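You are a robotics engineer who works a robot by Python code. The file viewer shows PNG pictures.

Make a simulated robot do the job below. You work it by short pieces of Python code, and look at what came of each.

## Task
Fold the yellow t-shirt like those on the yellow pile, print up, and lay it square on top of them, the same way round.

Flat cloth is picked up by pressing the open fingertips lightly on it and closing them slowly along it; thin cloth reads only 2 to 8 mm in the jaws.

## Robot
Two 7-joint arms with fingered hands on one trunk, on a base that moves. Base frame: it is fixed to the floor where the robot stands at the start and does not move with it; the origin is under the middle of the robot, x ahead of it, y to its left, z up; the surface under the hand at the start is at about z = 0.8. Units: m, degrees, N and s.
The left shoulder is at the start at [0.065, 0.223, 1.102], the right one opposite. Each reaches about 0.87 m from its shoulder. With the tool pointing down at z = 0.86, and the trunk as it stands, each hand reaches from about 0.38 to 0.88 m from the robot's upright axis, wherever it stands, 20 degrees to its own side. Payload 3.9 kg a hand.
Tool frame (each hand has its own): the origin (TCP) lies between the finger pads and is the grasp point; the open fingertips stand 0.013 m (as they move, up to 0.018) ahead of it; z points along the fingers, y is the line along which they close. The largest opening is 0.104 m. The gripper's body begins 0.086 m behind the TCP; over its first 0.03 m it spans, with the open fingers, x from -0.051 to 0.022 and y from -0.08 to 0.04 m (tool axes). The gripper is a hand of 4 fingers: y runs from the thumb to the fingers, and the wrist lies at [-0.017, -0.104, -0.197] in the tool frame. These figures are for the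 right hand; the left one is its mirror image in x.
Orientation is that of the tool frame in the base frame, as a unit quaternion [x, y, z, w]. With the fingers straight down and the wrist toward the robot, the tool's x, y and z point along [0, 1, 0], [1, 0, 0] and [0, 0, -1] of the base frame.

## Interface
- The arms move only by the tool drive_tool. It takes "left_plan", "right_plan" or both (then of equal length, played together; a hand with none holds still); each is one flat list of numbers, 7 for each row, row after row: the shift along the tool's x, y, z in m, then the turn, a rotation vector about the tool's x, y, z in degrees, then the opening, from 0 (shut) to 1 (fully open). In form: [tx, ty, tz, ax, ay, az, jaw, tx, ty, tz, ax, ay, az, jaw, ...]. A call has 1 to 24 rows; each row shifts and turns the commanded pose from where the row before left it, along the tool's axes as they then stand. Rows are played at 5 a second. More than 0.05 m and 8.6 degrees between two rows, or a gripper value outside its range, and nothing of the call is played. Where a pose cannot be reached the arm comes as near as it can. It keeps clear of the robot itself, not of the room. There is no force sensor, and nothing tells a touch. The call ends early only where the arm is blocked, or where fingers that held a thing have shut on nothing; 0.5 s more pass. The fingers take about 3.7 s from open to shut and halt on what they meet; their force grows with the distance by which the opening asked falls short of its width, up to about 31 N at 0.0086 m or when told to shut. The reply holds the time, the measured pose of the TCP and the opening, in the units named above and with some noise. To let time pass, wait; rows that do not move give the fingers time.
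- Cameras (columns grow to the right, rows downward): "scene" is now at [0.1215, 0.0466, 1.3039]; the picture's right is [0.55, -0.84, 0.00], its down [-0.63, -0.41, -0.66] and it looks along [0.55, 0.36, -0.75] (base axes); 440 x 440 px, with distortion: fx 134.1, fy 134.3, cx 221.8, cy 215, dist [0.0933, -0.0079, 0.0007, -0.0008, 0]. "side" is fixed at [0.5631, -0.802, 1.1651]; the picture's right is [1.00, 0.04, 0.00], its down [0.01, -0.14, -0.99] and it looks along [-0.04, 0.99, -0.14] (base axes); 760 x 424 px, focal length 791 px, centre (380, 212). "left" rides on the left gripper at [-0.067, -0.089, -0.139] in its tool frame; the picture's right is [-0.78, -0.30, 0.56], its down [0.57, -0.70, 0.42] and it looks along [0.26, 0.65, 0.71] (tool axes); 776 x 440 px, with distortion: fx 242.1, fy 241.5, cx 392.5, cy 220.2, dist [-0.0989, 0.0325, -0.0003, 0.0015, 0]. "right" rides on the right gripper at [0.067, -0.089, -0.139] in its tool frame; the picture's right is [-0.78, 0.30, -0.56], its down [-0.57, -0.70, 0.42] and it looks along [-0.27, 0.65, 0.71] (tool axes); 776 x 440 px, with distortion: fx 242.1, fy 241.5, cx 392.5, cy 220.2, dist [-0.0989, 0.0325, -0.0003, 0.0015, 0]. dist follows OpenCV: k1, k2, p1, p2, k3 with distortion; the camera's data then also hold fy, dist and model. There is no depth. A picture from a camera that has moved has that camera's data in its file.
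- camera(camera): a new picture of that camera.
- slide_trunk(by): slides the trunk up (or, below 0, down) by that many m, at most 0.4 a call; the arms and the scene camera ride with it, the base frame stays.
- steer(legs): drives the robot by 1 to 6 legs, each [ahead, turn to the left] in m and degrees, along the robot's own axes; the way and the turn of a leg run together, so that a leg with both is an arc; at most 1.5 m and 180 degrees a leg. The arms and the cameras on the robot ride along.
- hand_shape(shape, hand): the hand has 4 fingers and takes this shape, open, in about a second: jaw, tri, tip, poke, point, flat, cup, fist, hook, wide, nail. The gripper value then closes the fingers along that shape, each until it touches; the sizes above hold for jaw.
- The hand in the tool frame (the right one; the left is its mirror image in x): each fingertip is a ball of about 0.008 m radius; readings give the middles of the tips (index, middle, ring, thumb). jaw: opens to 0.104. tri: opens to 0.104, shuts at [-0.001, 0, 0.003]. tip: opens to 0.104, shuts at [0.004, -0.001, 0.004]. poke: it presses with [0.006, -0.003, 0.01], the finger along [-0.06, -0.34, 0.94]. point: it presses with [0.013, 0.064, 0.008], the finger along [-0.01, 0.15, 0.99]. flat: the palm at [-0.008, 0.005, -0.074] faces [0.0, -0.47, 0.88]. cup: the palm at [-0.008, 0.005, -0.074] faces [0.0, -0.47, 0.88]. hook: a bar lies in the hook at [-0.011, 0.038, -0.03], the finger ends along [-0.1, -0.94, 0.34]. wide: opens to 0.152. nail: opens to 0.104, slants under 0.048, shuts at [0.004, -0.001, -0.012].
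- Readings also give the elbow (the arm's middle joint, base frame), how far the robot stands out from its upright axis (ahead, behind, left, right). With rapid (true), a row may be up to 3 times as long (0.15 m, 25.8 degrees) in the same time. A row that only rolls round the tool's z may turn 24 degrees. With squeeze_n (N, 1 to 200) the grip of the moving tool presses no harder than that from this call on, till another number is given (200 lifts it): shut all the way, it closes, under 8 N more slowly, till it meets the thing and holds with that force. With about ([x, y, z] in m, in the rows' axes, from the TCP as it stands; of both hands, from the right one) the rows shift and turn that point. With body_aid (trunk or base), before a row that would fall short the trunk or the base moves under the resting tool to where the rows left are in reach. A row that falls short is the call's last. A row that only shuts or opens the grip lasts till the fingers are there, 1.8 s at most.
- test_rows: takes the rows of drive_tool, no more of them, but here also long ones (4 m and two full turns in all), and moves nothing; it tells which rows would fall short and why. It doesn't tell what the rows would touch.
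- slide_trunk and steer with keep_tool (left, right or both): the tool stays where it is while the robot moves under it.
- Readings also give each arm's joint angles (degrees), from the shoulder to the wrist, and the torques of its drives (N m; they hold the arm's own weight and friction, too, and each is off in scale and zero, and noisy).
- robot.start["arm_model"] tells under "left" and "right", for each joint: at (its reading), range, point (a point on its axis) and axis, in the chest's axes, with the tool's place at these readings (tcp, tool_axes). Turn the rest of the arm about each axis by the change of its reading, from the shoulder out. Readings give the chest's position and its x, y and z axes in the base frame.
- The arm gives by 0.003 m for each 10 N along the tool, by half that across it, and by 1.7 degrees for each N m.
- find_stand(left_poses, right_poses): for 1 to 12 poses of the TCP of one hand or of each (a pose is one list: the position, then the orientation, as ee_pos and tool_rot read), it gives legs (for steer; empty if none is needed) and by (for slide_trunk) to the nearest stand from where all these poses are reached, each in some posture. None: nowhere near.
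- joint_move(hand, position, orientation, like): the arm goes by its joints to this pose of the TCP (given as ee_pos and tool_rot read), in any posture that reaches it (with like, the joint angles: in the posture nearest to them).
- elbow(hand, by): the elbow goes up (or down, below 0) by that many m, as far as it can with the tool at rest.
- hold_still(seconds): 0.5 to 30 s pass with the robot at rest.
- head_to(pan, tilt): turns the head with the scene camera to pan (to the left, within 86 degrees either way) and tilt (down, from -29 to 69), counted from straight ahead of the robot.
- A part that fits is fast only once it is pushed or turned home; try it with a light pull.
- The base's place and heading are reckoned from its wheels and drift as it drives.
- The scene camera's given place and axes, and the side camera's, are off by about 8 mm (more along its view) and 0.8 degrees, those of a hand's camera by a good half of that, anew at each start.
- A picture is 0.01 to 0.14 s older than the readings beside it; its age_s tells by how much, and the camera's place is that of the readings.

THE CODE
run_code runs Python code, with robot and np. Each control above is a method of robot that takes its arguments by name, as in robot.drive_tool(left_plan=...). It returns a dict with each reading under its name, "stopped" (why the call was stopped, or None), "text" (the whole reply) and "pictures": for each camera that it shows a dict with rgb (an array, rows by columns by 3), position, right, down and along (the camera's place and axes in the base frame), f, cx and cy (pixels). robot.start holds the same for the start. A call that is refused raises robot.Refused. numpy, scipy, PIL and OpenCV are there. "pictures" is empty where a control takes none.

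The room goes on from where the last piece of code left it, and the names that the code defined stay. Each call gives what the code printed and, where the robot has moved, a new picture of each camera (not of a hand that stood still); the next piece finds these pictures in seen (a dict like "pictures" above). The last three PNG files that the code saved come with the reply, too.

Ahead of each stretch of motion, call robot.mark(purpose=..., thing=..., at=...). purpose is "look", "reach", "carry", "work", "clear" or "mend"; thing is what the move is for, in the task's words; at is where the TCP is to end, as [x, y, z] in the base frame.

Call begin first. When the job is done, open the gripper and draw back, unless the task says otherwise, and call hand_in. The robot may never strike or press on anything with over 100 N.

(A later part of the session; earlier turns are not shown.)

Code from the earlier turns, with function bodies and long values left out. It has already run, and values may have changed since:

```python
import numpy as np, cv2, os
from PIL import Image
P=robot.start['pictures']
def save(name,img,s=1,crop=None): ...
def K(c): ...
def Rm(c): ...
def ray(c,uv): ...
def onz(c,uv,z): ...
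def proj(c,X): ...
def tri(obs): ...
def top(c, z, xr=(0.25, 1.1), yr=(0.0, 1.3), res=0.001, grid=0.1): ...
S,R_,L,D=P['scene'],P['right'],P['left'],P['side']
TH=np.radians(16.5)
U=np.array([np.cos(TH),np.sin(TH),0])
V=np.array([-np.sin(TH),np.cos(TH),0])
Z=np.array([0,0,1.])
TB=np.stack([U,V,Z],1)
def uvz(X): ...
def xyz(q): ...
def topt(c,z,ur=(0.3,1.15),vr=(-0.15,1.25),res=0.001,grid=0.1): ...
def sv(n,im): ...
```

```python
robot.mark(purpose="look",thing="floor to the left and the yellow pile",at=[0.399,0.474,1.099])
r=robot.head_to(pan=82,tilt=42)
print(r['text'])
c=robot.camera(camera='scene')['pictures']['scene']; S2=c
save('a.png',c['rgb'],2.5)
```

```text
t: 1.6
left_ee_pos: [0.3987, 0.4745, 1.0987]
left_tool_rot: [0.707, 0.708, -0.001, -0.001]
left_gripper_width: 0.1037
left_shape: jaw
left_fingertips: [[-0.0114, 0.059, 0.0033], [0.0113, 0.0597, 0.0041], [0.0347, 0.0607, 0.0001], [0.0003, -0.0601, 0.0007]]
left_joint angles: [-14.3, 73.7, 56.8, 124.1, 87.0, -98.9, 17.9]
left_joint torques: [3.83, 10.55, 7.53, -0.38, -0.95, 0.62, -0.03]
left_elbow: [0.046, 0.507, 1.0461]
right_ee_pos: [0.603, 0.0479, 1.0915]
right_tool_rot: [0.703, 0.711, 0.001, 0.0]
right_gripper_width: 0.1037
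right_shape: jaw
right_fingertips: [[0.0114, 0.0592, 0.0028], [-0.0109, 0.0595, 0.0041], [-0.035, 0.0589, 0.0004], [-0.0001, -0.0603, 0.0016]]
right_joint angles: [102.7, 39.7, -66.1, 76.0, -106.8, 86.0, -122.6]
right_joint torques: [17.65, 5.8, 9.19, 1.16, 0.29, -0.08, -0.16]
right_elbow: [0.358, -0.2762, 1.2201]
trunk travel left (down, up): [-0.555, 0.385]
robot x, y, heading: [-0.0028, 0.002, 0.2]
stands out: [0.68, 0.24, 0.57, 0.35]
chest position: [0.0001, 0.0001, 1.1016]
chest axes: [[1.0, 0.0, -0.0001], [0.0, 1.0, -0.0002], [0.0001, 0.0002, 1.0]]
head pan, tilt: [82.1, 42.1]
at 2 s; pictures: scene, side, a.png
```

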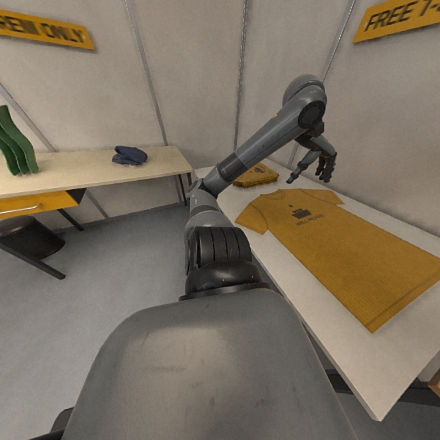

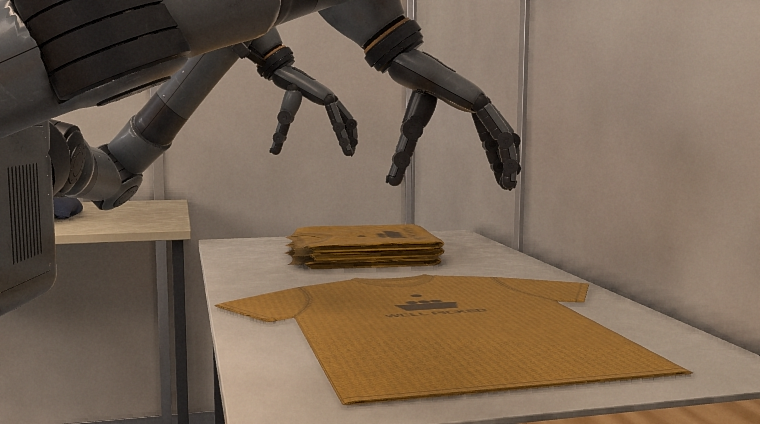

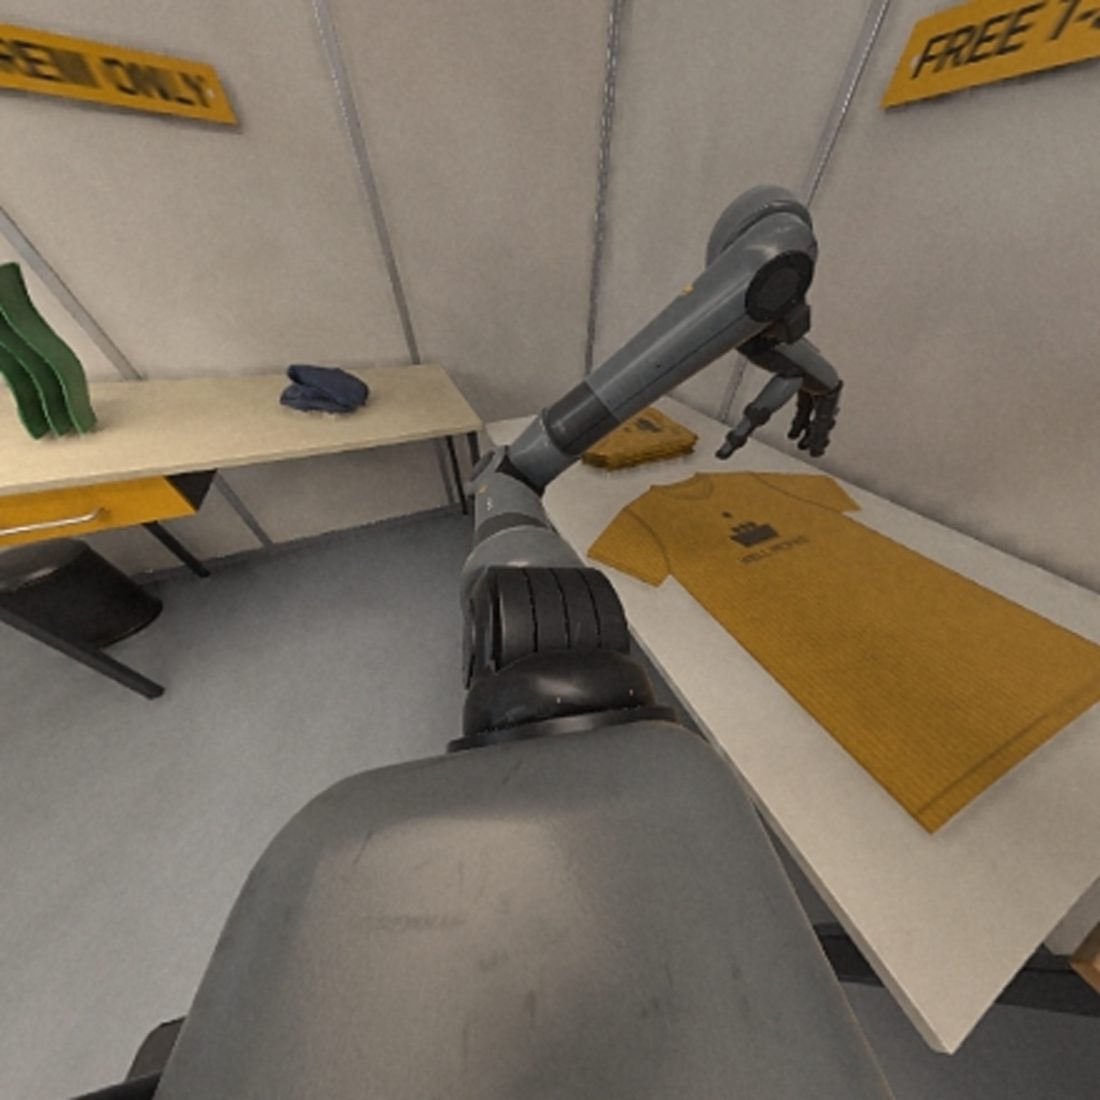

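```python
from scipy.spatial.transform import Rotation as Rot, Slerp
ST=r
R0=Rot.from_matrix(np.array([[0,1,0],[1,0,0],[0,0,-1.]]).T)
def ori(yaw=0,tilt=0,roll=0,base=16.5):
    # yaw about vertical (left +), tilt: fingers lean ahead, roll: fingers lean to the left
    return Rot.from_euler('z',yaw+base,degrees=True)*Rot.from_euler('y',-tilt,degrees=True)*Rot.from_euler('x',roll,degrees=True)*R0
def cur(h,st=None):
    st=st or ST
    return np.array(st[h+'_ee_pos'],float),Rot.from_quat(st[h+'_tool_rot'])
def rows(p,R,poses):
    out=[]
    for (q,Q,j) in poses:
        t=R.inv().apply(np.array(q)-p); a=np.degrees((R.inv()*Q).as_rotvec())
        out+=list(map(float,t))+list(map(float,a))+[float(j)]
        p,R=np.array(q),Q
    return out
def wp(h,lst):
    return rows(*cur(h),[(np.array(p),ori(*o,base=0),1) for p,o in lst])
t=robot.test_rows(left_plan=wp('left',[((0.783,0.31,0.81),(0,0)),((0.83,0.31,1.1),(0,15)),((0.88,0.31,1.34),(0,35)),((0.6,0.31,1.08),(0,35)),((0.33,0.31,0.83),(0,35)),((0.83,0.2,0.81),(0,10))]),
 right_plan=wp('right',[((0.783,-0.33,0.81),(0,0)),((0.83,-0.33,1.1),(0,15)),((0.88,-0.33,1.34),(0,35)),((0.6,-0.33,1.08),(0,35)),((0.33,-0.33,0.83),(0,35)),((0.69,-0.33,0.81),(0,0))]))
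print(t['text']); print(t.keys())
```

```text
left hand would fall short: row 3, 5, 6 (row 3: the arm is stretched; short by 0.109 m and 9.0 degrees; another posture of the arm reaches the last pose; with body_aid the robot looks for a place from which the rows are in reach)
right hand would fall short: row 1, 2, 3, 4, 5, 6 (row 1: joint 7 at its end (1 is at the shoulder); short by 0.041 m and 0.0 degrees; another posture of the arm reaches the last pose; with body_aid the robot looks for a place from which the rows are in reach)
left fingertips at the last pose, as now bent (base frame): [[0.889, 0.188, 0.818], [0.89, 0.211, 0.817], [0.889, 0.235, 0.821], [0.771, 0.2, 0.799]]
right fingertips at the last pose, as now bent (base frame): [[0.748, -0.319, 0.807], [0.749, -0.342, 0.806], [0.748, -0.366, 0.81], [0.629, -0.33, 0.809]]
dict_keys(['stopped', 'text', 'left hand would fall short', 'right hand would fall short', 'left fingertips at the last pose, as now bent (base frame)', 'right fingertips at the last pose, as now bent (base frame)', 'pictures'])
at 2 s; pictures: scene, side
```

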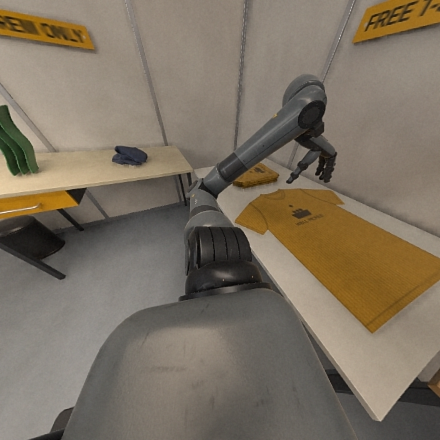

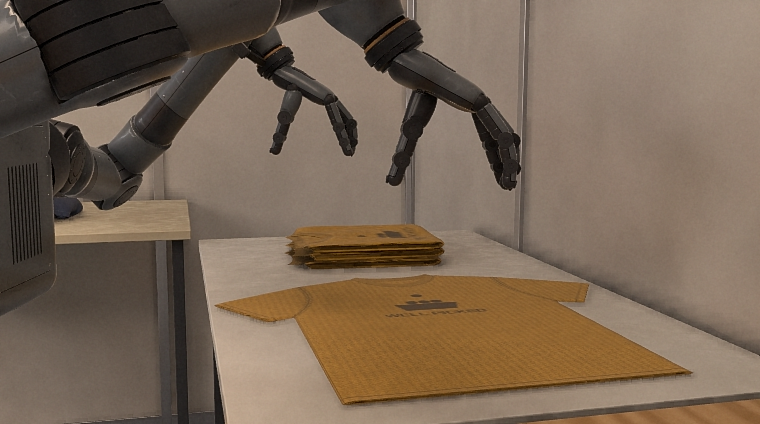

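```python
from scipy.optimize import least_squares
AM=robot.start['arm_model']
def fk(h,q,full=False):
    m=AM[h]; Rr=np.eye(3); t=np.zeros(3); pts=[]
    for i in range(7):
        a=np.array(m['axis'][i]);a=a/np.linalg.norm(a);p=np.array(m['point'][i])
        pts.append(Rr@p+t)
        Ri=Rot.from_rotvec(a*np.radians(q[i]-m['at'][i])).as_matrix()
        t=t+Rr@(p-Ri@p); Rr=Rr@Ri
    p=Rr@np.array(m['tcp'])+t; Q=Rot.from_matrix(Rr@np.array(m['tool_axes']).T)
    return (p,Q,np.array(pts)) if full else (p,Q)
def ik(h,p,Q,q0,w=0.002):
    lo,hi=np.array(AM[h]['range']).T; q0=np.clip(np.array(q0,float),lo+2.1,hi-2.1)
    mid=(lo+hi)/2
    def f(q):
        a,B=fk(h,q)
        return np.concatenate([(a-p)*10,(B.inv()*Q).as_rotvec()*2,w*np.radians(q-q0),0.01*((q-mid)/(hi-lo)*2)**3])
    s=least_squares(f,q0,bounds=(lo+2,hi-2),max_nfev=80)
    a,B=fk(h,s.x)
    return s.x,np.linalg.norm(a-p),np.degrees((B.inv()*Q).magnitude())
ql=np.array(AM['left']['at'])
for sg in [(1,1,1,1,1,1,1),(1,1,-1,1,-1,1,-1),(1,1,-1,1,-1,-1,-1),(1,1,1,1,1,-1,1),(1,1,-1,1,1,1,1)]:
    p,Q=fk('right',ql*np.array(sg)); print(sg,p,Q.as_matrix().T.ravel().round(2))
def path_ik(h,lst,q,zc):
    for p,o in lst:
        q,e,a=ik(h,np.array(p)-[0,0,zc],ori(*o,base=0),q)
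        print(h,p,o,q.round(0),'%.3f %.1f'%(e,a),'elbow',(fk(h,q,True)[2][3]+[0,0,zc]).round(2))
    return q
lst=[((0.6,0.38,1.0),(0,0)),((0.783,0.31,0.81),(0,0)),((0.83,0.31,1.1),(0,15)),((0.88,0.31,1.34),(0,45)),((0.86,0.31,1.34),(0,55)),((0.6,0.31,1.08),(0,35)),((0.33,0.31,0.83),(0,35)),((0.33,0.31,0.83),(0,15)),((0.83,0.2,0.81),(0,10))]
for zc in (1.1,1.2): path_ik('left',lst,ql,zc)
```

```text
(1, 1, 1, 1, 1, 1, 1) [ 0.3984 -0.4747 -0.0026] [ 0.  1.  0.  1. -0. -0. -0.  0. -1.]
(1, 1, -1, 1, -1, 1, -1) [ 0.3324 -0.3411 -0.1874] [-0.12 -0.83 -0.54  0.92  0.12 -0.39  0.38 -0.54  0.75]
(1, 1, -1, 1, -1, -1, -1) [-0.042  -0.1775 -0.3533] [ 0.11 -0.41 -0.91 -0.75 -0.63  0.2  -0.66  0.66 -0.37]
(1, 1, 1, 1, 1, -1, 1) [ 0.1259 -0.4781  0.3402] [-0.4   0.82 -0.42 -0.84 -0.51 -0.2  -0.38  0.27  0.89]
(1, 1, -1, 1, 1, 1, 1) [-0.0481 -0.3028 -0.3938] [-0.06  0.88  0.48 -0.38  0.42 -0.83 -0.92 -0.23  0.3 ]
left (0.6, 0.38, 1.0) (0, 0) [-38. 129.  34. 104. 100. -40.  34.] 0.000 0.0 elbow [0.15 0.45 1.26]
left (0.783, 0.31, 0.81) (0, 0) [-64. 145.  33.  95.  46. -10.  93.] 0.138 9.8 elbow [0.23 0.41 1.23]
left (0.83, 0.31, 1.1) (0, 15) [-64. 145.  60.  80.  76. -22.  55.] 0.067 11.4 elbow [0.24 0.4  1.24]
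left (0.88, 0.31, 1.34) (0, 45) [-64. 145.  72.  67.  44. -14.  77.] 0.096 9.2 elbow [0.23 0.4  1.25]
left (0.86, 0.31, 1.34) (0, 55) [-64. 145.  69.  65.  19. -11. 102.] 0.073 3.4 elbow [0.24 0.4  1.25]
left (0.6, 0.31, 1.08) (0, 35) [-64. 109.  59. 103. -60.   7. 170.] 0.017 13.5 elbow [0.09 0.49 1.2 ]
left (0.33, 0.31, 0.83) (0, 35) [-64.   6.  14. 140. -93.  23. 113.] 0.000 0.0 elbow [-0.19  0.22  0.95]
left (0.33, 0.31, 0.83) (0, 15) [ -57.   34.   31.  142. -118.   41.  170.] 0.011 3.9 elbow [-0.16  0.36  0.97]
left (0.83, 0.2, 0.81) (0, 10) [  60.   17.    9.   30. -162.   45.  170.] 0.004 3.0 elbow [0.35 0.26 1.  ]
left (0.6, 0.38, 1.0) (0, 0) [ 22.  76. -19. 110.  60. -65.  34.] 0.000 0.0 elbow [0.16 0.49 1.14]
left (0.783, 0.31, 0.81) (0, 0) [ 57.  32. -52.  37.  55. -40.  18.] 0.000 0.0 elbow [0.34 0.31 1.09]
left (0.83, 0.31, 1.1) (0, 15) [ 69.  48. -45.  60.  52. -54.  26.] 0.000 0.0 elbow [0.34 0.36 1.18]
left (0.88, 0.31, 1.34) (0, 45) [ 83.  46. -42.  49.  42. -36.  27.] 0.000 0.0 elbow [0.35 0.34 1.25]
left (0.86, 0.31, 1.34) (0, 55) [ 70.  48. -32.  64.  23. -31.  39.] 0.000 0.0 elbow [0.34 0.37 1.19]
left (0.6, 0.31, 1.08) (0, 35) [  3.  85. -15. 128.   9. -41.  78.] 0.000 0.0 elbow [0.11 0.51 1.17]
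left (0.33, 0.31, 0.83) (0, 35) [-19.  96. -60. 126. -76. -63. 148.] 0.000 0.0 elbow [0.05 0.51 1.21]
left (0.33, 0.31, 0.83) (0, 15) [-13. 109. -59. 136. -53. -46. 140.] 0.000 0.0 elbow [0.08 0.51 1.27]
left (0.83, 0.2, 0.81) (0, 10) [  72.   17. -113.   21.   87.  -17.   44.] 0.001 0.2 elbow [0.36 0.22 1.11]
at 2 s; pictures: none, as the robot has not moved
```

```python
def tst(h,lst,dz=0):
    l=[((p[0],p[1],p[2]-dz),o) for p,o in lst]
    t=robot.test_rows(**{h+'_plan':wp(h,l)})
    return t['text'].split('\n')[0]
for dz in (0.06,0.1,0.14,0.18):
  for endx,endt in ((0.33,30),(0.35,20)):
    lst=[((0.7,0.33,1.0),(0,0)),((0.783,0.32,0.81),(0,0)),((0.80,0.32,1.0),(0,15)),((0.84,0.32,1.2),(0,35)),((0.87,0.32,1.335),(0,45)),((0.75,0.32,1.23),(0,40)),((0.6,0.32,1.08),(0,35)),((0.45,0.32,0.93),(0,endt)),((endx,0.32,0.82),(0,endt)),((endx,0.32,0.92),(0,10)),((0.6,0.26,0.95),(0,10)),((0.82,0.18,0.81),(0,5))]
    print(dz,endx,endt,tst('left',lst,dz))
```

```text
0.06 0.33 30 left hand would fall short: row 10, 11, 12 (row 10: joint 1, 4 at its end (1 is at the shoulder); short by 0.066 m and 13.0 degrees; another posture of the arm reaches the last pose; with body_aid the robot looks for a place from which the rows are in reach)
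0.06 0.35 20 left hand would fall short: row 10, 11, 12 (row 10: joint 1, 4 at its end (1 is at the shoulder); short by 0.063 m and 6.0 degrees; another posture of the arm reaches the last pose; with body_aid the robot looks for a place from which the rows are in reach)
0.1 0.33 30 left hand would fall short: row 10, 11, 12 (row 10: joint 1, 4 at its end (1 is at the shoulder); short by 0.036 m and 8.0 degrees; the last pose is in reach with the trunk moved by -0.05 m; with body_aid the robot looks for a place from which the rows are in reach)
0.1 0.35 20 left hand would fall short: row 10, 11, 12 (row 10: joint 1, 4 at its end (1 is at the shoulder); short by 0.03 m and 3.0 degrees; the last pose is in reach with the trunk moved by -0.05 m; with body_aid the robot looks for a place from which the rows are in reach)
0.14 0.33 30 left hand would fall short: row 2, 12 (row 2: the arm is stretched; short by 0.009 m and 0.0 degrees; the last pose is in reach with the trunk moved by -0.05 m; with body_aid the robot looks for a place from which the rows are in reach)
0.14 0.35 20 left hand would fall short: row 2, 12 (row 2: the arm is stretched; short by 0.009 m and 0.0 degrees; the last pose is in reach with the trunk moved by -0.05 m; with body_aid the robot looks for a place from which the rows are in reach)
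0.18 0.33 30 left hand would fall short: row 2, 12 (row 2: the arm is stretched; short by 0.032 m and 0.0 degrees; the last pose is in reach with the trunk moved by -0.1 m; with body_aid the robot looks for a place from which the rows are in reach)
0.18 0.35 20 left hand would fall short: row 2, 12 (row 2: the arm is stretched; short by 0.032 m and 0.0 degrees; the last pose is in reach with the trunk moved by -0.1 m; with body_aid the robot looks for a place from which the rows are in reach)
at 2 s; pictures: scene, side
```

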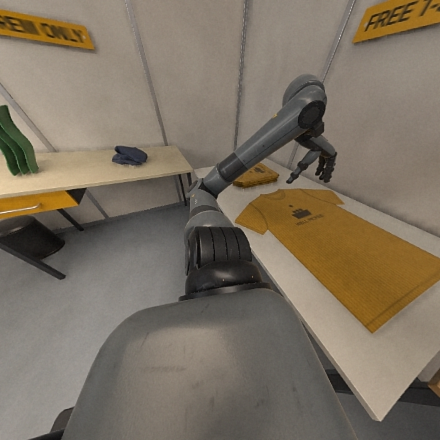

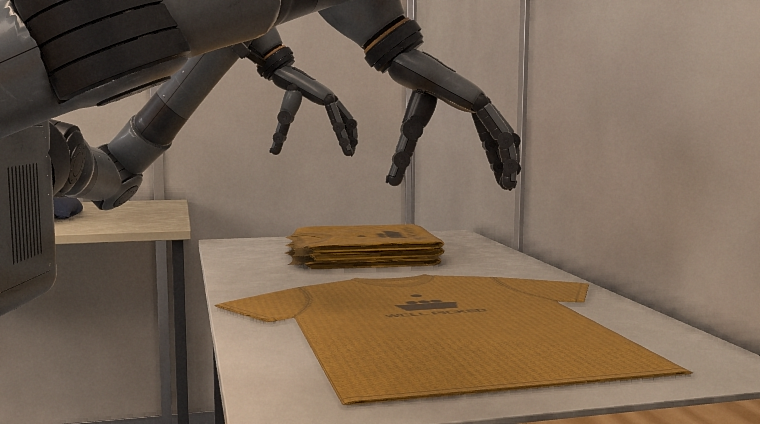

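```python
def upd(r):
    global ST
    ST=r
    if r.get('stopped'): print('STOPPED',r['stopped'])
    return r
def base(st=None):
    x,y,hd=(st or ST)['robot x, y, heading']; return uvz([x,y,0])[:2],hd-16.5
def show():
    for h in ('left','right'):
        p,Q=cur(h); E=(Rot.from_euler('z',-16.5,degrees=True)*Q*R0.inv()).as_euler('ZYX',degrees=True)
        print(h,'uvz',uvz(p),'yaw,tilt,roll',np.round([E[0],-E[1],E[2]],1),'w',ST[h+'_gripper_width'],'q',ST[h+'_joint angles'])
    print('base',base(),'chest',ST['chest position'],'t',ST['t'])
robot.mark(purpose="reach",thing="yellow t-shirt",at=list(map(float,xyz([0.883,0.64,0.81]))))
upd(robot.slide_trunk(by=0.09))
x,y,hd=ST['robot x, y, heading']; g=xyz([0.11,0.32,0])[:2]-[x,y]
a=np.degrees(np.arctan2(g[1],g[0]))
upd(robot.steer(legs=[[0,float(a-hd)],[float(np.linalg.norm(g)),0],[0,float(16.5-a)]]))
upd(robot.head_to(pan=0,tilt=42))
show(); print(ST['text'])
```

```text
left uvz [0.5271 0.7889 1.1886] yaw,tilt,roll [-0.4 -0.2  0. ] w 0.1037 q [-14.3, 73.7, 56.7, 124.1, 87.0, -98.9, 18.0]
right uvz [0.7277 0.3604 1.1813] yaw,tilt,roll [0.1 0.1 0.1] w 0.1037 q [102.7, 39.7, -66.2, 76.0, -106.7, 85.9, -122.6]
base (array([0.1203, 0.3187]), -0.3999999999999986) chest [0.0288, 0.3404, 1.1916] t 14.2
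t: 14.2
left_ee_pos: [0.2813, 0.9061, 1.1886]
left_tool_rot: [0.601, 0.799, -0.001, -0.001]
left_gripper_width: 0.1037
left_shape: jaw
left_fingertips: [[-0.0114, 0.059, 0.0033], [0.0113, 0.0597, 0.0041], [0.0347, 0.0607, 0.0001], [0.0003, -0.0601, 0.0007]]
left_joint angles: [-14.3, 73.7, 56.7, 124.1, 87.0, -98.9, 18.0]
left_joint torques: [4.25, 11.07, 7.83, -0.86, -0.94, 0.64, -0.01]
left_elbow: [-0.0658, 0.8409, 1.1348]
right_ee_pos: [0.5954, 0.5522, 1.1813]
right_tool_rot: [0.598, 0.802, 0.001, 0.0]
right_gripper_width: 0.1037
right_shape: jaw
right_fingertips: [[0.0114, 0.0592, 0.0028], [-0.0109, 0.0595, 0.0041], [-0.0345, 0.0597, -0.0005], [-0.0001, -0.0603, 0.0016]]
right_joint angles: [102.7, 39.7, -66.2, 76.0, -106.7, 85.9, -122.6]
right_joint torques: [17.75, 5.8, 9.47, 0.98, 0.24, -0.1, -0.16]
right_elbow: [0.449, 0.174, 1.3101]
trunk travel left (down, up): [-0.644, 0.296]
robot x, y, heading: [0.0248, 0.3397, 16.1]
stands out: [0.68, 0.24, 0.57, 0.35]
chest position: [0.0288, 0.3404, 1.1916]
chest axes: [[0.9612, 0.2759, -0.0001], [-0.2759, 0.9612, -0.0001], [0.0001, 0.0002, 1.0]]
head pan, tilt: [0.0, 42.1]
at 14 s; pictures: scene, right, left, side
```

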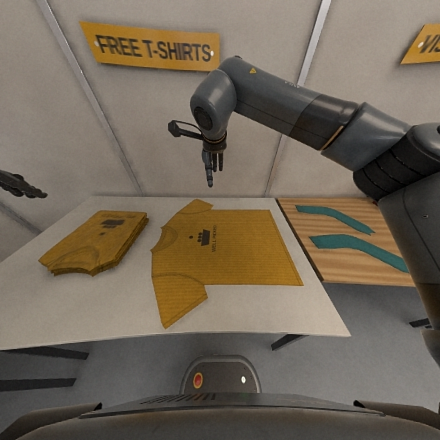

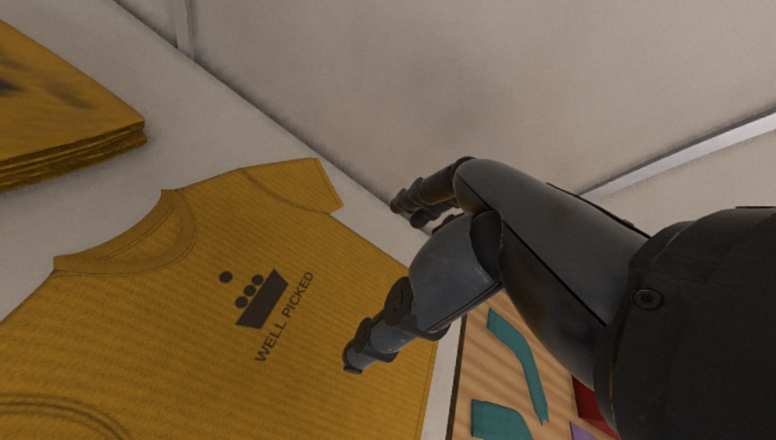

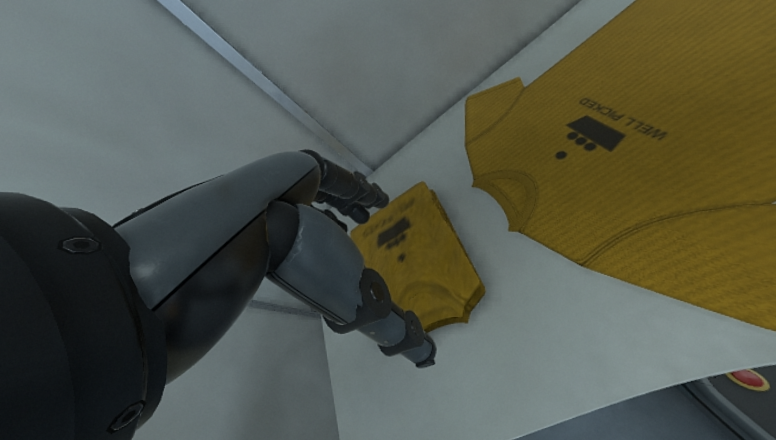

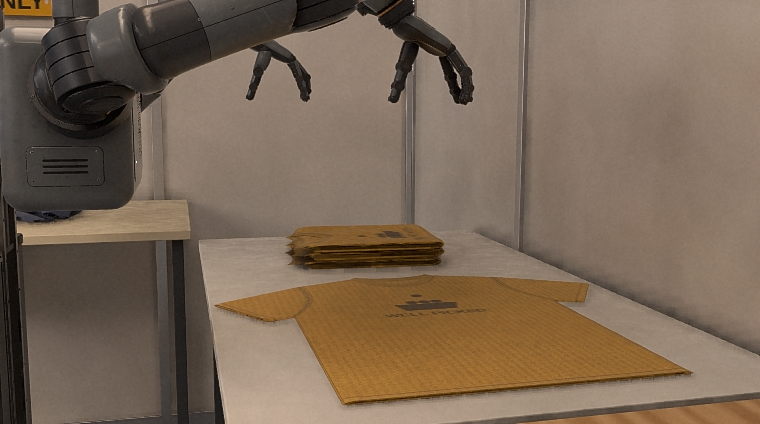

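```python
P1={k:dict(v) for k,v in seen.items()}
sv('a.png',topt(P1['scene'],0.797))
sv('b.png',topt(P1['left'],0.797))
sv('c.png',topt(P1['right'],0.797))
```

```text
at 14 s; pictures: a.png, b.png, c.png
```

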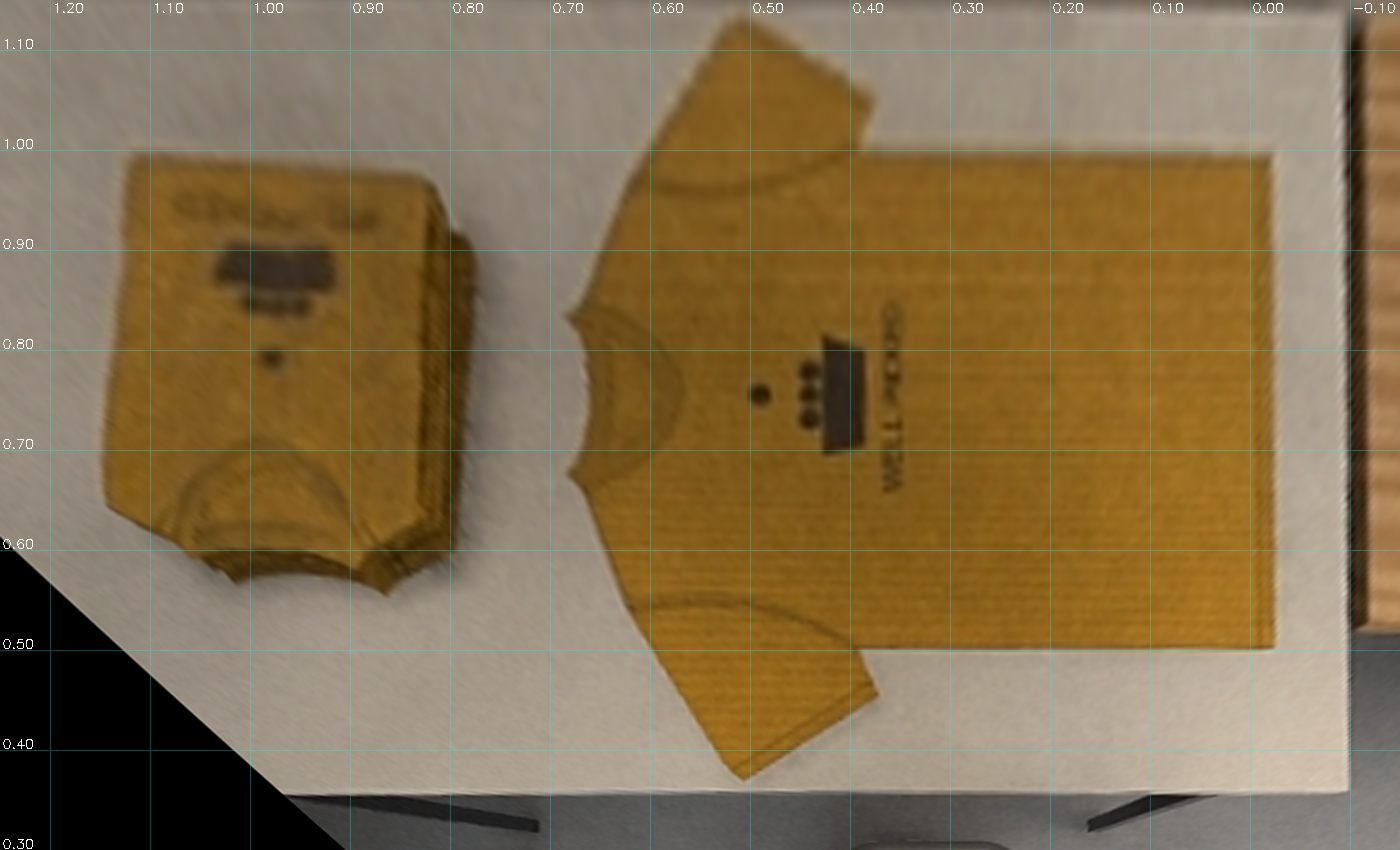

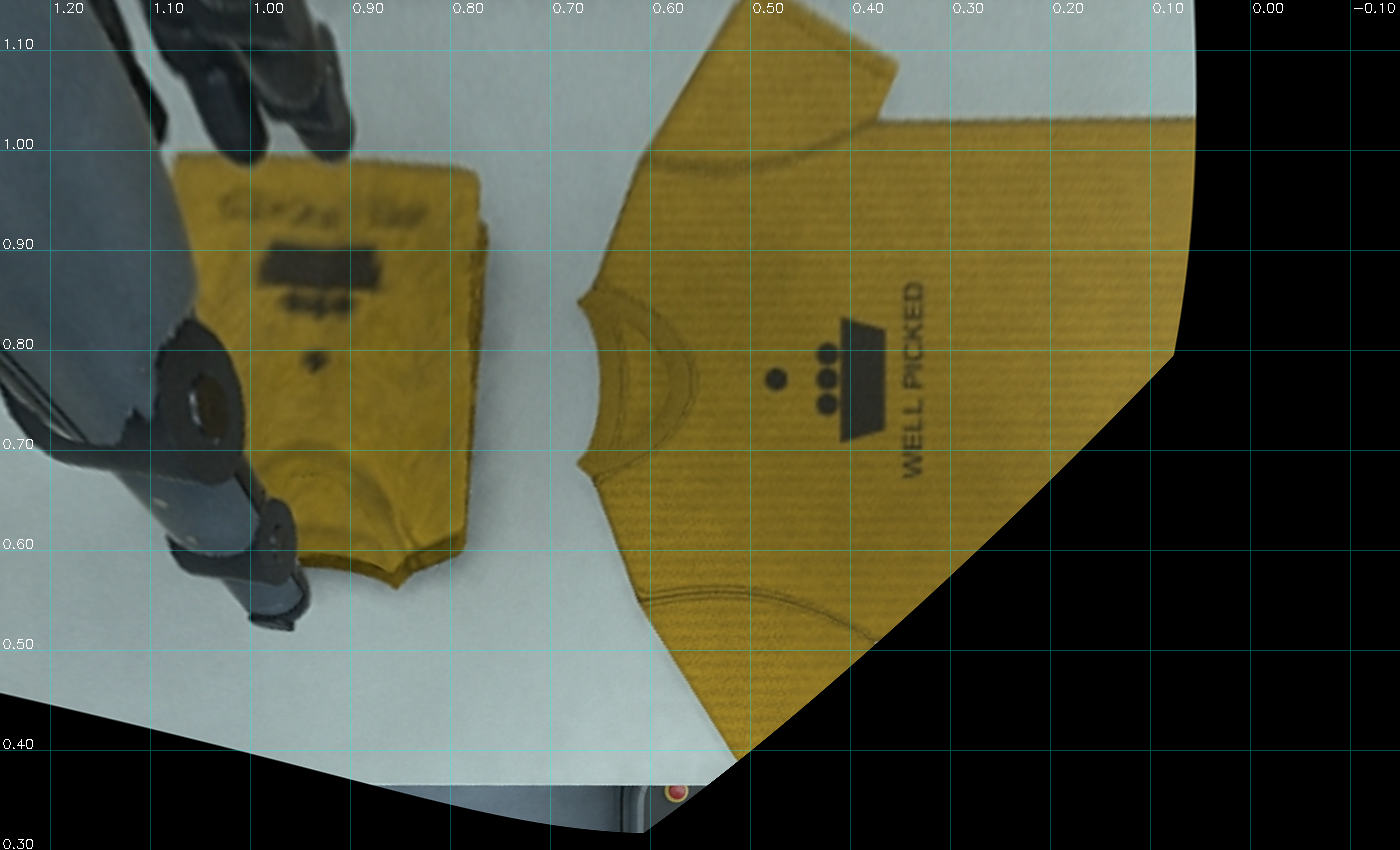

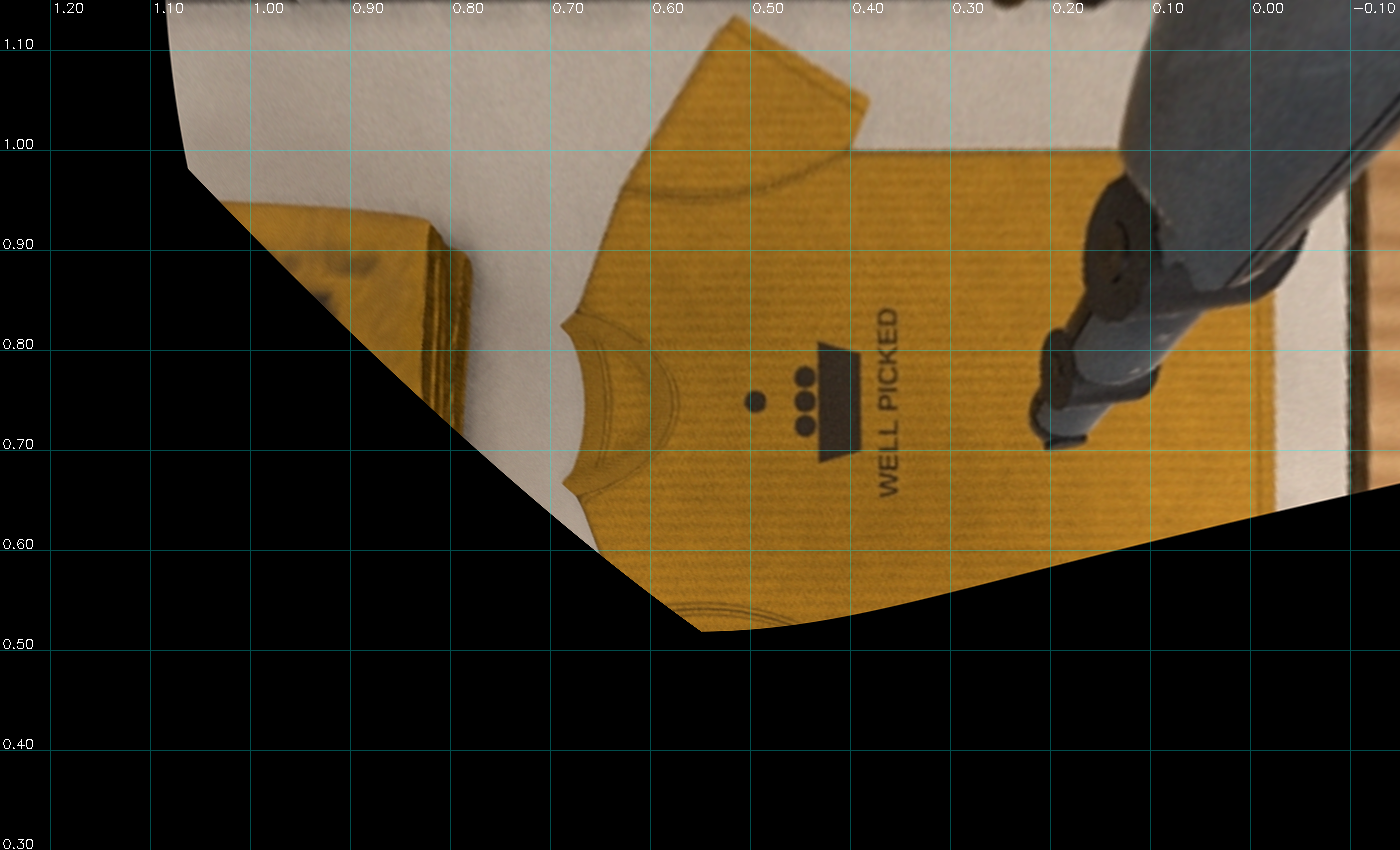

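```python
def m2p(c,cr,z=0.797,u1=1.15,v1=1.25,res=0.001): return proj(c,xyz([u1-cr[1]*res,v1-cr[0]*res,z]))[0]
OBS=[]  # (cam name, cam dict, stand, point name, px, sigma)
def add(n,c,stand,d,mp=True,s=0.7,**k):
    for a,b in d.items(): OBS.append((n,c,stand,a,m2p(c,b,**k) if mp else np.array(b,float),s))
add('scene',S,0,dict(HN=(1270,654),HF=(1265,163),AN=(853,655),AF=(853,157),CN=(869,703),CF=(862,104),TN=(735,787),TF=(732,22),KN=(555,481),KF=(553,323),DOT=(749,400),B1=(813,342),B2=(814,462)),s=0.5)
add('left',L,0,dict(HN=(1290,647),HF=(1287,124),AN=(857,653),CN=(877,700),KN=(560,481),KF=(557,321),B1=(816,332),B2=(818,456),B3=(860,344),B4=(861,443)))
add('scene',P1['scene'],1,dict(HN=(1274,649),HF=(1272,154),AN=(858,648),AF=(858,151),CN=(879,694),CF=(875,97),TN=(744,781),TF=(738,13),KN=(567,474),KF=(566,317),DOT=(760,395),B1=(821,335),B2=(823,455)),s=0.5)
add('left',P1['left'],1,dict(AF=(877,121),CF=(899,65),KN=(576,464),KF=(577,301),DOT=(776,379),B1=(840,317),B2=(840,443),B3=(885,330),B4=(885,430)))
add('right',P1['right'],1,dict(AF=(850,150),CF=(870,98),TF=(735,14),KN=(561,483),KF=(560,325),DOT=(755,402),B1=(818,342),B2=(819,463),B3=(860,353),B4=(861,451)))
add('right',R_,0,dict(HN=(185,379),HF=(293,126)),mp=False,s=1)
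add('side',D,0,dict(HN=(342.5,403),HF=(692,372.5),AN=(294,317.5),KN=(352.5,278),KF=(424.5,274),TN=(214.5,305),DOT=(415.6,295.2),TF=(588,283),CF=(586,301),AF=(559,302),CN=(274,321)),mp=False,s=1)
add('scene',S2,0,{k:(a/2.5-0.3,b/2.5-0.3) for k,(a,b) in dict(HN=(930,833),TN=(586,556),CN=(657,587),AN=(672,573),DOT=(727,515),TF=(830,476),CF=(862,510)).items()},mp=False,s=0.7)
CN_=['scene','left','right','side']
def corr(c,e,od=None):
    c2=dict(c); M=Rm(c); pos=np.array(c['position'])+M.T@e[:3]; M=Rot.from_rotvec(e[3:6]).as_matrix()@M
    if od is not None:
        Rz=Rot.from_euler('z',od[2]).as_matrix(); o=np.array([0.025,0.34,0]); pos=Rz@(pos-o)+o+[od[0],od[1],0]; M=M@Rz.T
    c2['position']=pos; c2['right'],c2['down'],c2['along']=M
    return c2
def BA(cur_stand=1):
    names=sorted({o[3] for o in OBS}); ns=max(o[2] for o in OBS)+1
    x0=np.concatenate([np.zeros(24+3*ns),[0.8]]+[onz(*[(o[1],o[4]) for o in OBS if o[3]==n][0],0.8)[:2] for n in names])
    def un(x): return x[:24].reshape(4,6),x[24:24+3*ns].reshape(ns,3),x[24+3*ns],dict(zip(names,x[25+3*ns:].reshape(-1,2)))
    def f(x):
        E,od,z,pt=un(x); r=[]
        for n,c,s,a,px,sg in OBS:
            r+=list((proj(corr(c,E[CN_.index(n)],od[s]),[*pt[a],z])[0]-px)/sg)
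        for i,k in enumerate((1,0.6,0.6,1)):
            r+=list(E[i,:3]/(0.005*k))+list(E[i,3:]/np.radians(0.5*k))
        for s in range(ns): r+=list(od[s]/([1e-5]*3 if s==cur_stand else [0.01,0.01,0.02]))
        return np.array(r)
    s=least_squares(f,x0,loss='soft_l1',x_scale='jac'); E,od,z,pt=un(s.x)
    cov=np.linalg.inv(s.jac.T@s.jac)
    print('rms',np.sqrt(np.mean(s.fun**2)),'z',z,'+-',np.sqrt(cov[24+3*ns,24+3*ns]));print(np.hstack([E[:,:3]*1000,np.degrees(E[:,3:])]).round(2));print(od)
    for n in names: print(n,uvz([*pt[n],z]))
    return E,od,z,pt
E,OD,ZC,PT=BA()
def cc(n,c): return corr(c,E[CN_.index(n)],OD[0] if n=='side' else None)
```

```text
rms 0.6885433852196301 z 0.8090001213376344 +- 0.003100963524349185
[[-7.75 -2.1  -5.21 -0.15 -0.38  0.47]
 [ 3.34  3.18  1.41  0.72  0.02 -0.55]
 [ 2.51 -0.    0.34  0.18 -0.2  -0.06]
 [ 1.71 -3.74 -1.35 -0.37  0.45  0.38]]
[[ 0.0092  0.0025 -0.0089]
 [-0.     -0.      0.    ]]
AF [0.9943 0.3938 0.809 ]
AN [0.4981 0.3919 0.809 ]
B1 [0.8062 0.4286 0.809 ]
B2 [0.6874 0.4277 0.809 ]
B3 [0.7942 0.3864 0.809 ]
B4 [0.6988 0.386  0.809 ]
CF [1.0441 0.3759 0.809 ]
CN [0.4527 0.3733 0.809 ]
DOT [0.7472 0.4899 0.809 ]
HF [ 0.9907 -0.0183  0.809 ]
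HN [ 0.4992 -0.0209  0.809 ]
KF [0.823  0.6802 0.809 ]
KN [0.6682 0.6798 0.809 ]
TF [1.1246 0.5089 0.809 ]
TN [0.367  0.5051 0.809 ]
at 14 s; pictures: none, as the robot has not moved
```

```python
Sc,Lc,Dc=cc('scene',P1['scene']),cc('left',P1['left']),cc('side',D)
L0c=corr(L,E[1],OD[0])
X,e=tri([(Sc,m2p(P1['scene'],(272,358))),(Lc,m2p(P1['left'],(316,361))),(Dc,(360.3,235.7)),(L0c,(246.2,411.6))]);print(uvz(X),e)
zp=X[2]
sv('a.png',np.hstack([topt(c,zp,(0.5,0.97),(0.75,1.12),res=0.0007,grid=0.05) for c in (Sc,Lc,L0c)]))
save('b.png',P1['left']['rgb'],5,(330,160,510,350))
save('c.png',P1['right']['rgb'],5,(0,10,220,290))
```

```text
[0.7347 0.9108 0.86  ] [array([0. , 0.2]), array([0.2, 0.2]), array([ 0.6, -0.2]), array([-0.4,  0.2])]
at 14 s; pictures: a.png, b.png, c.png
```

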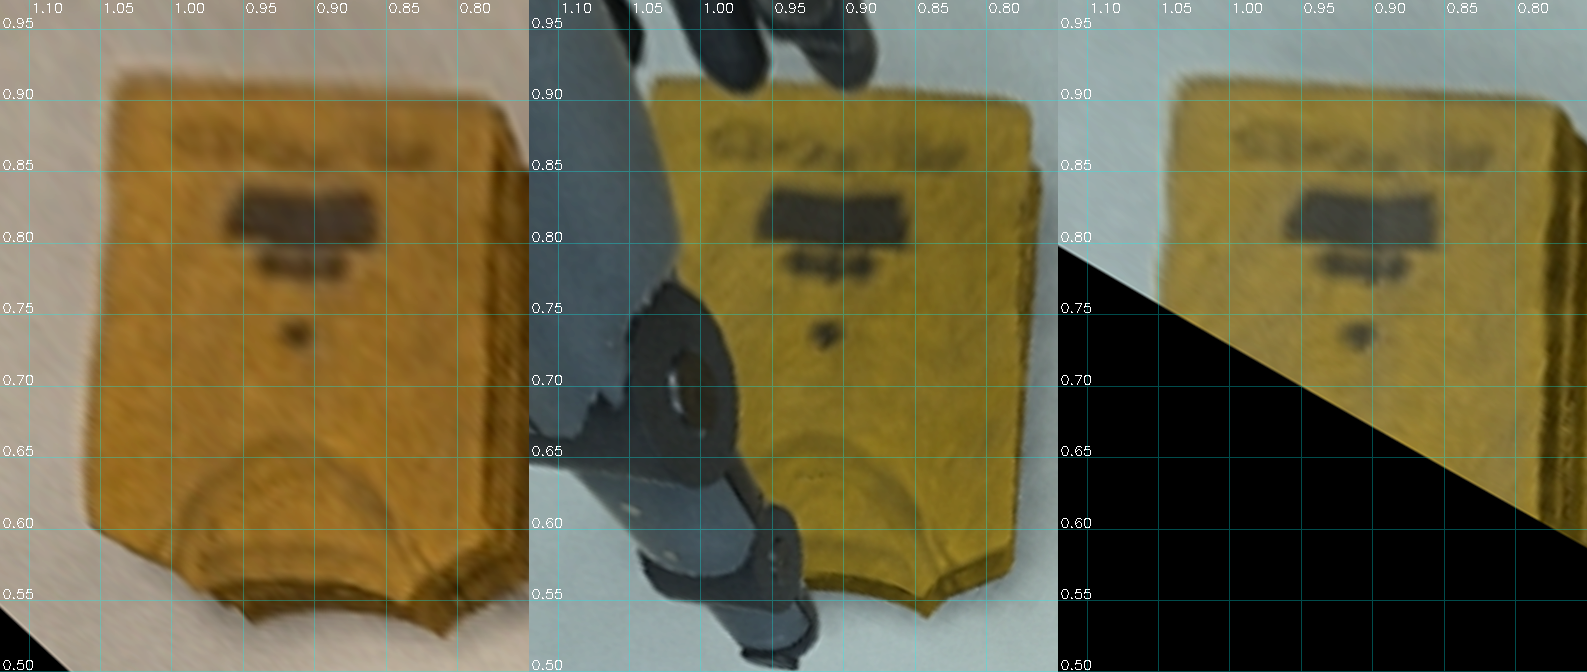

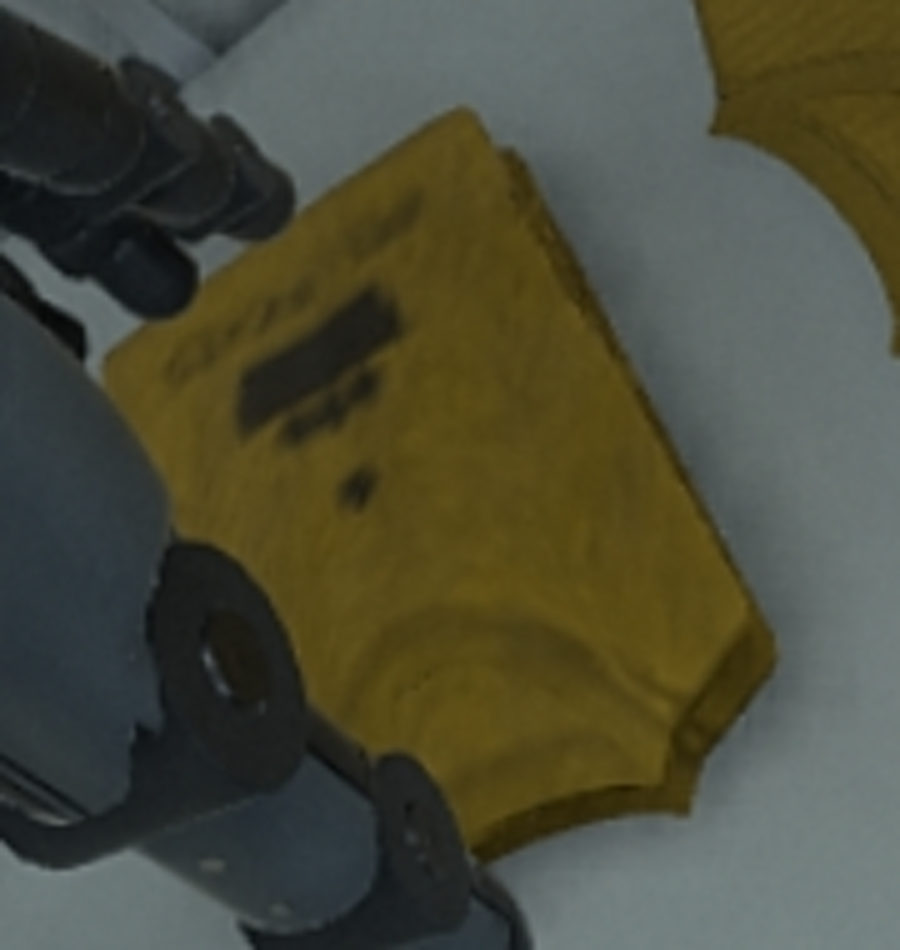

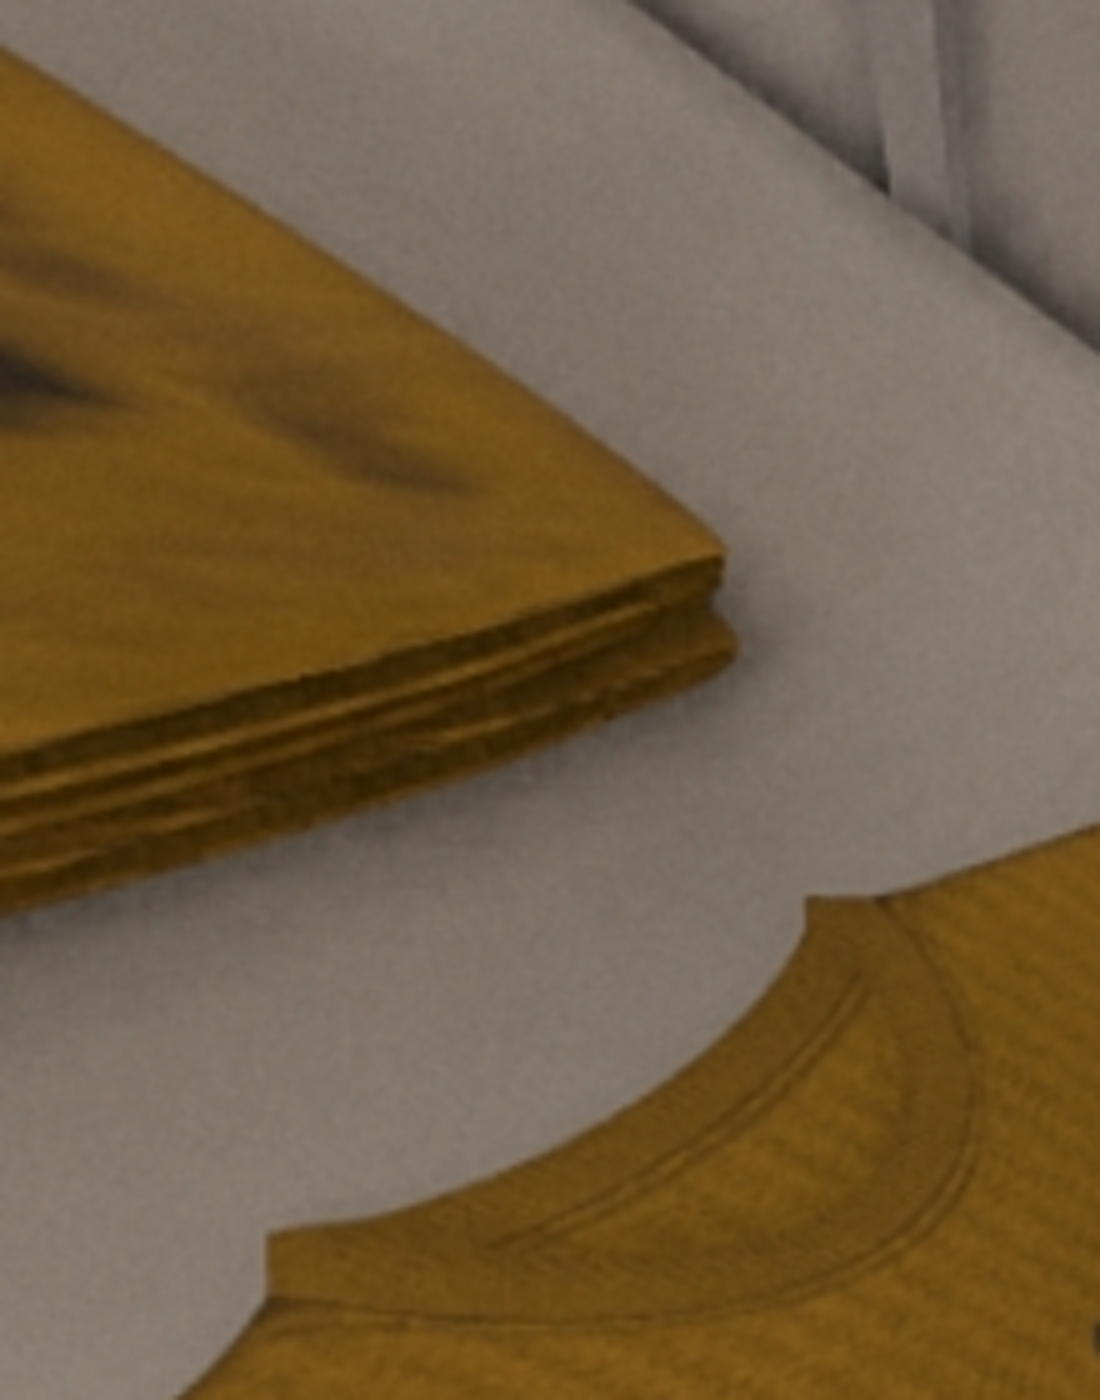

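```python
acc=np.mean([robot.camera(camera='side')['pictures']['side']['rgb'].astype(float) for i in range(4)],0).astype(np.uint8)
save('a.png',acc,7,(320,370,520,420))
save('b.png',acc,9,(205,265,365,335))
save('c.png',R_['rgb'],6,(120,260,260,410))
```

```text
at 14 s; pictures: a.png, b.png, c.png
```

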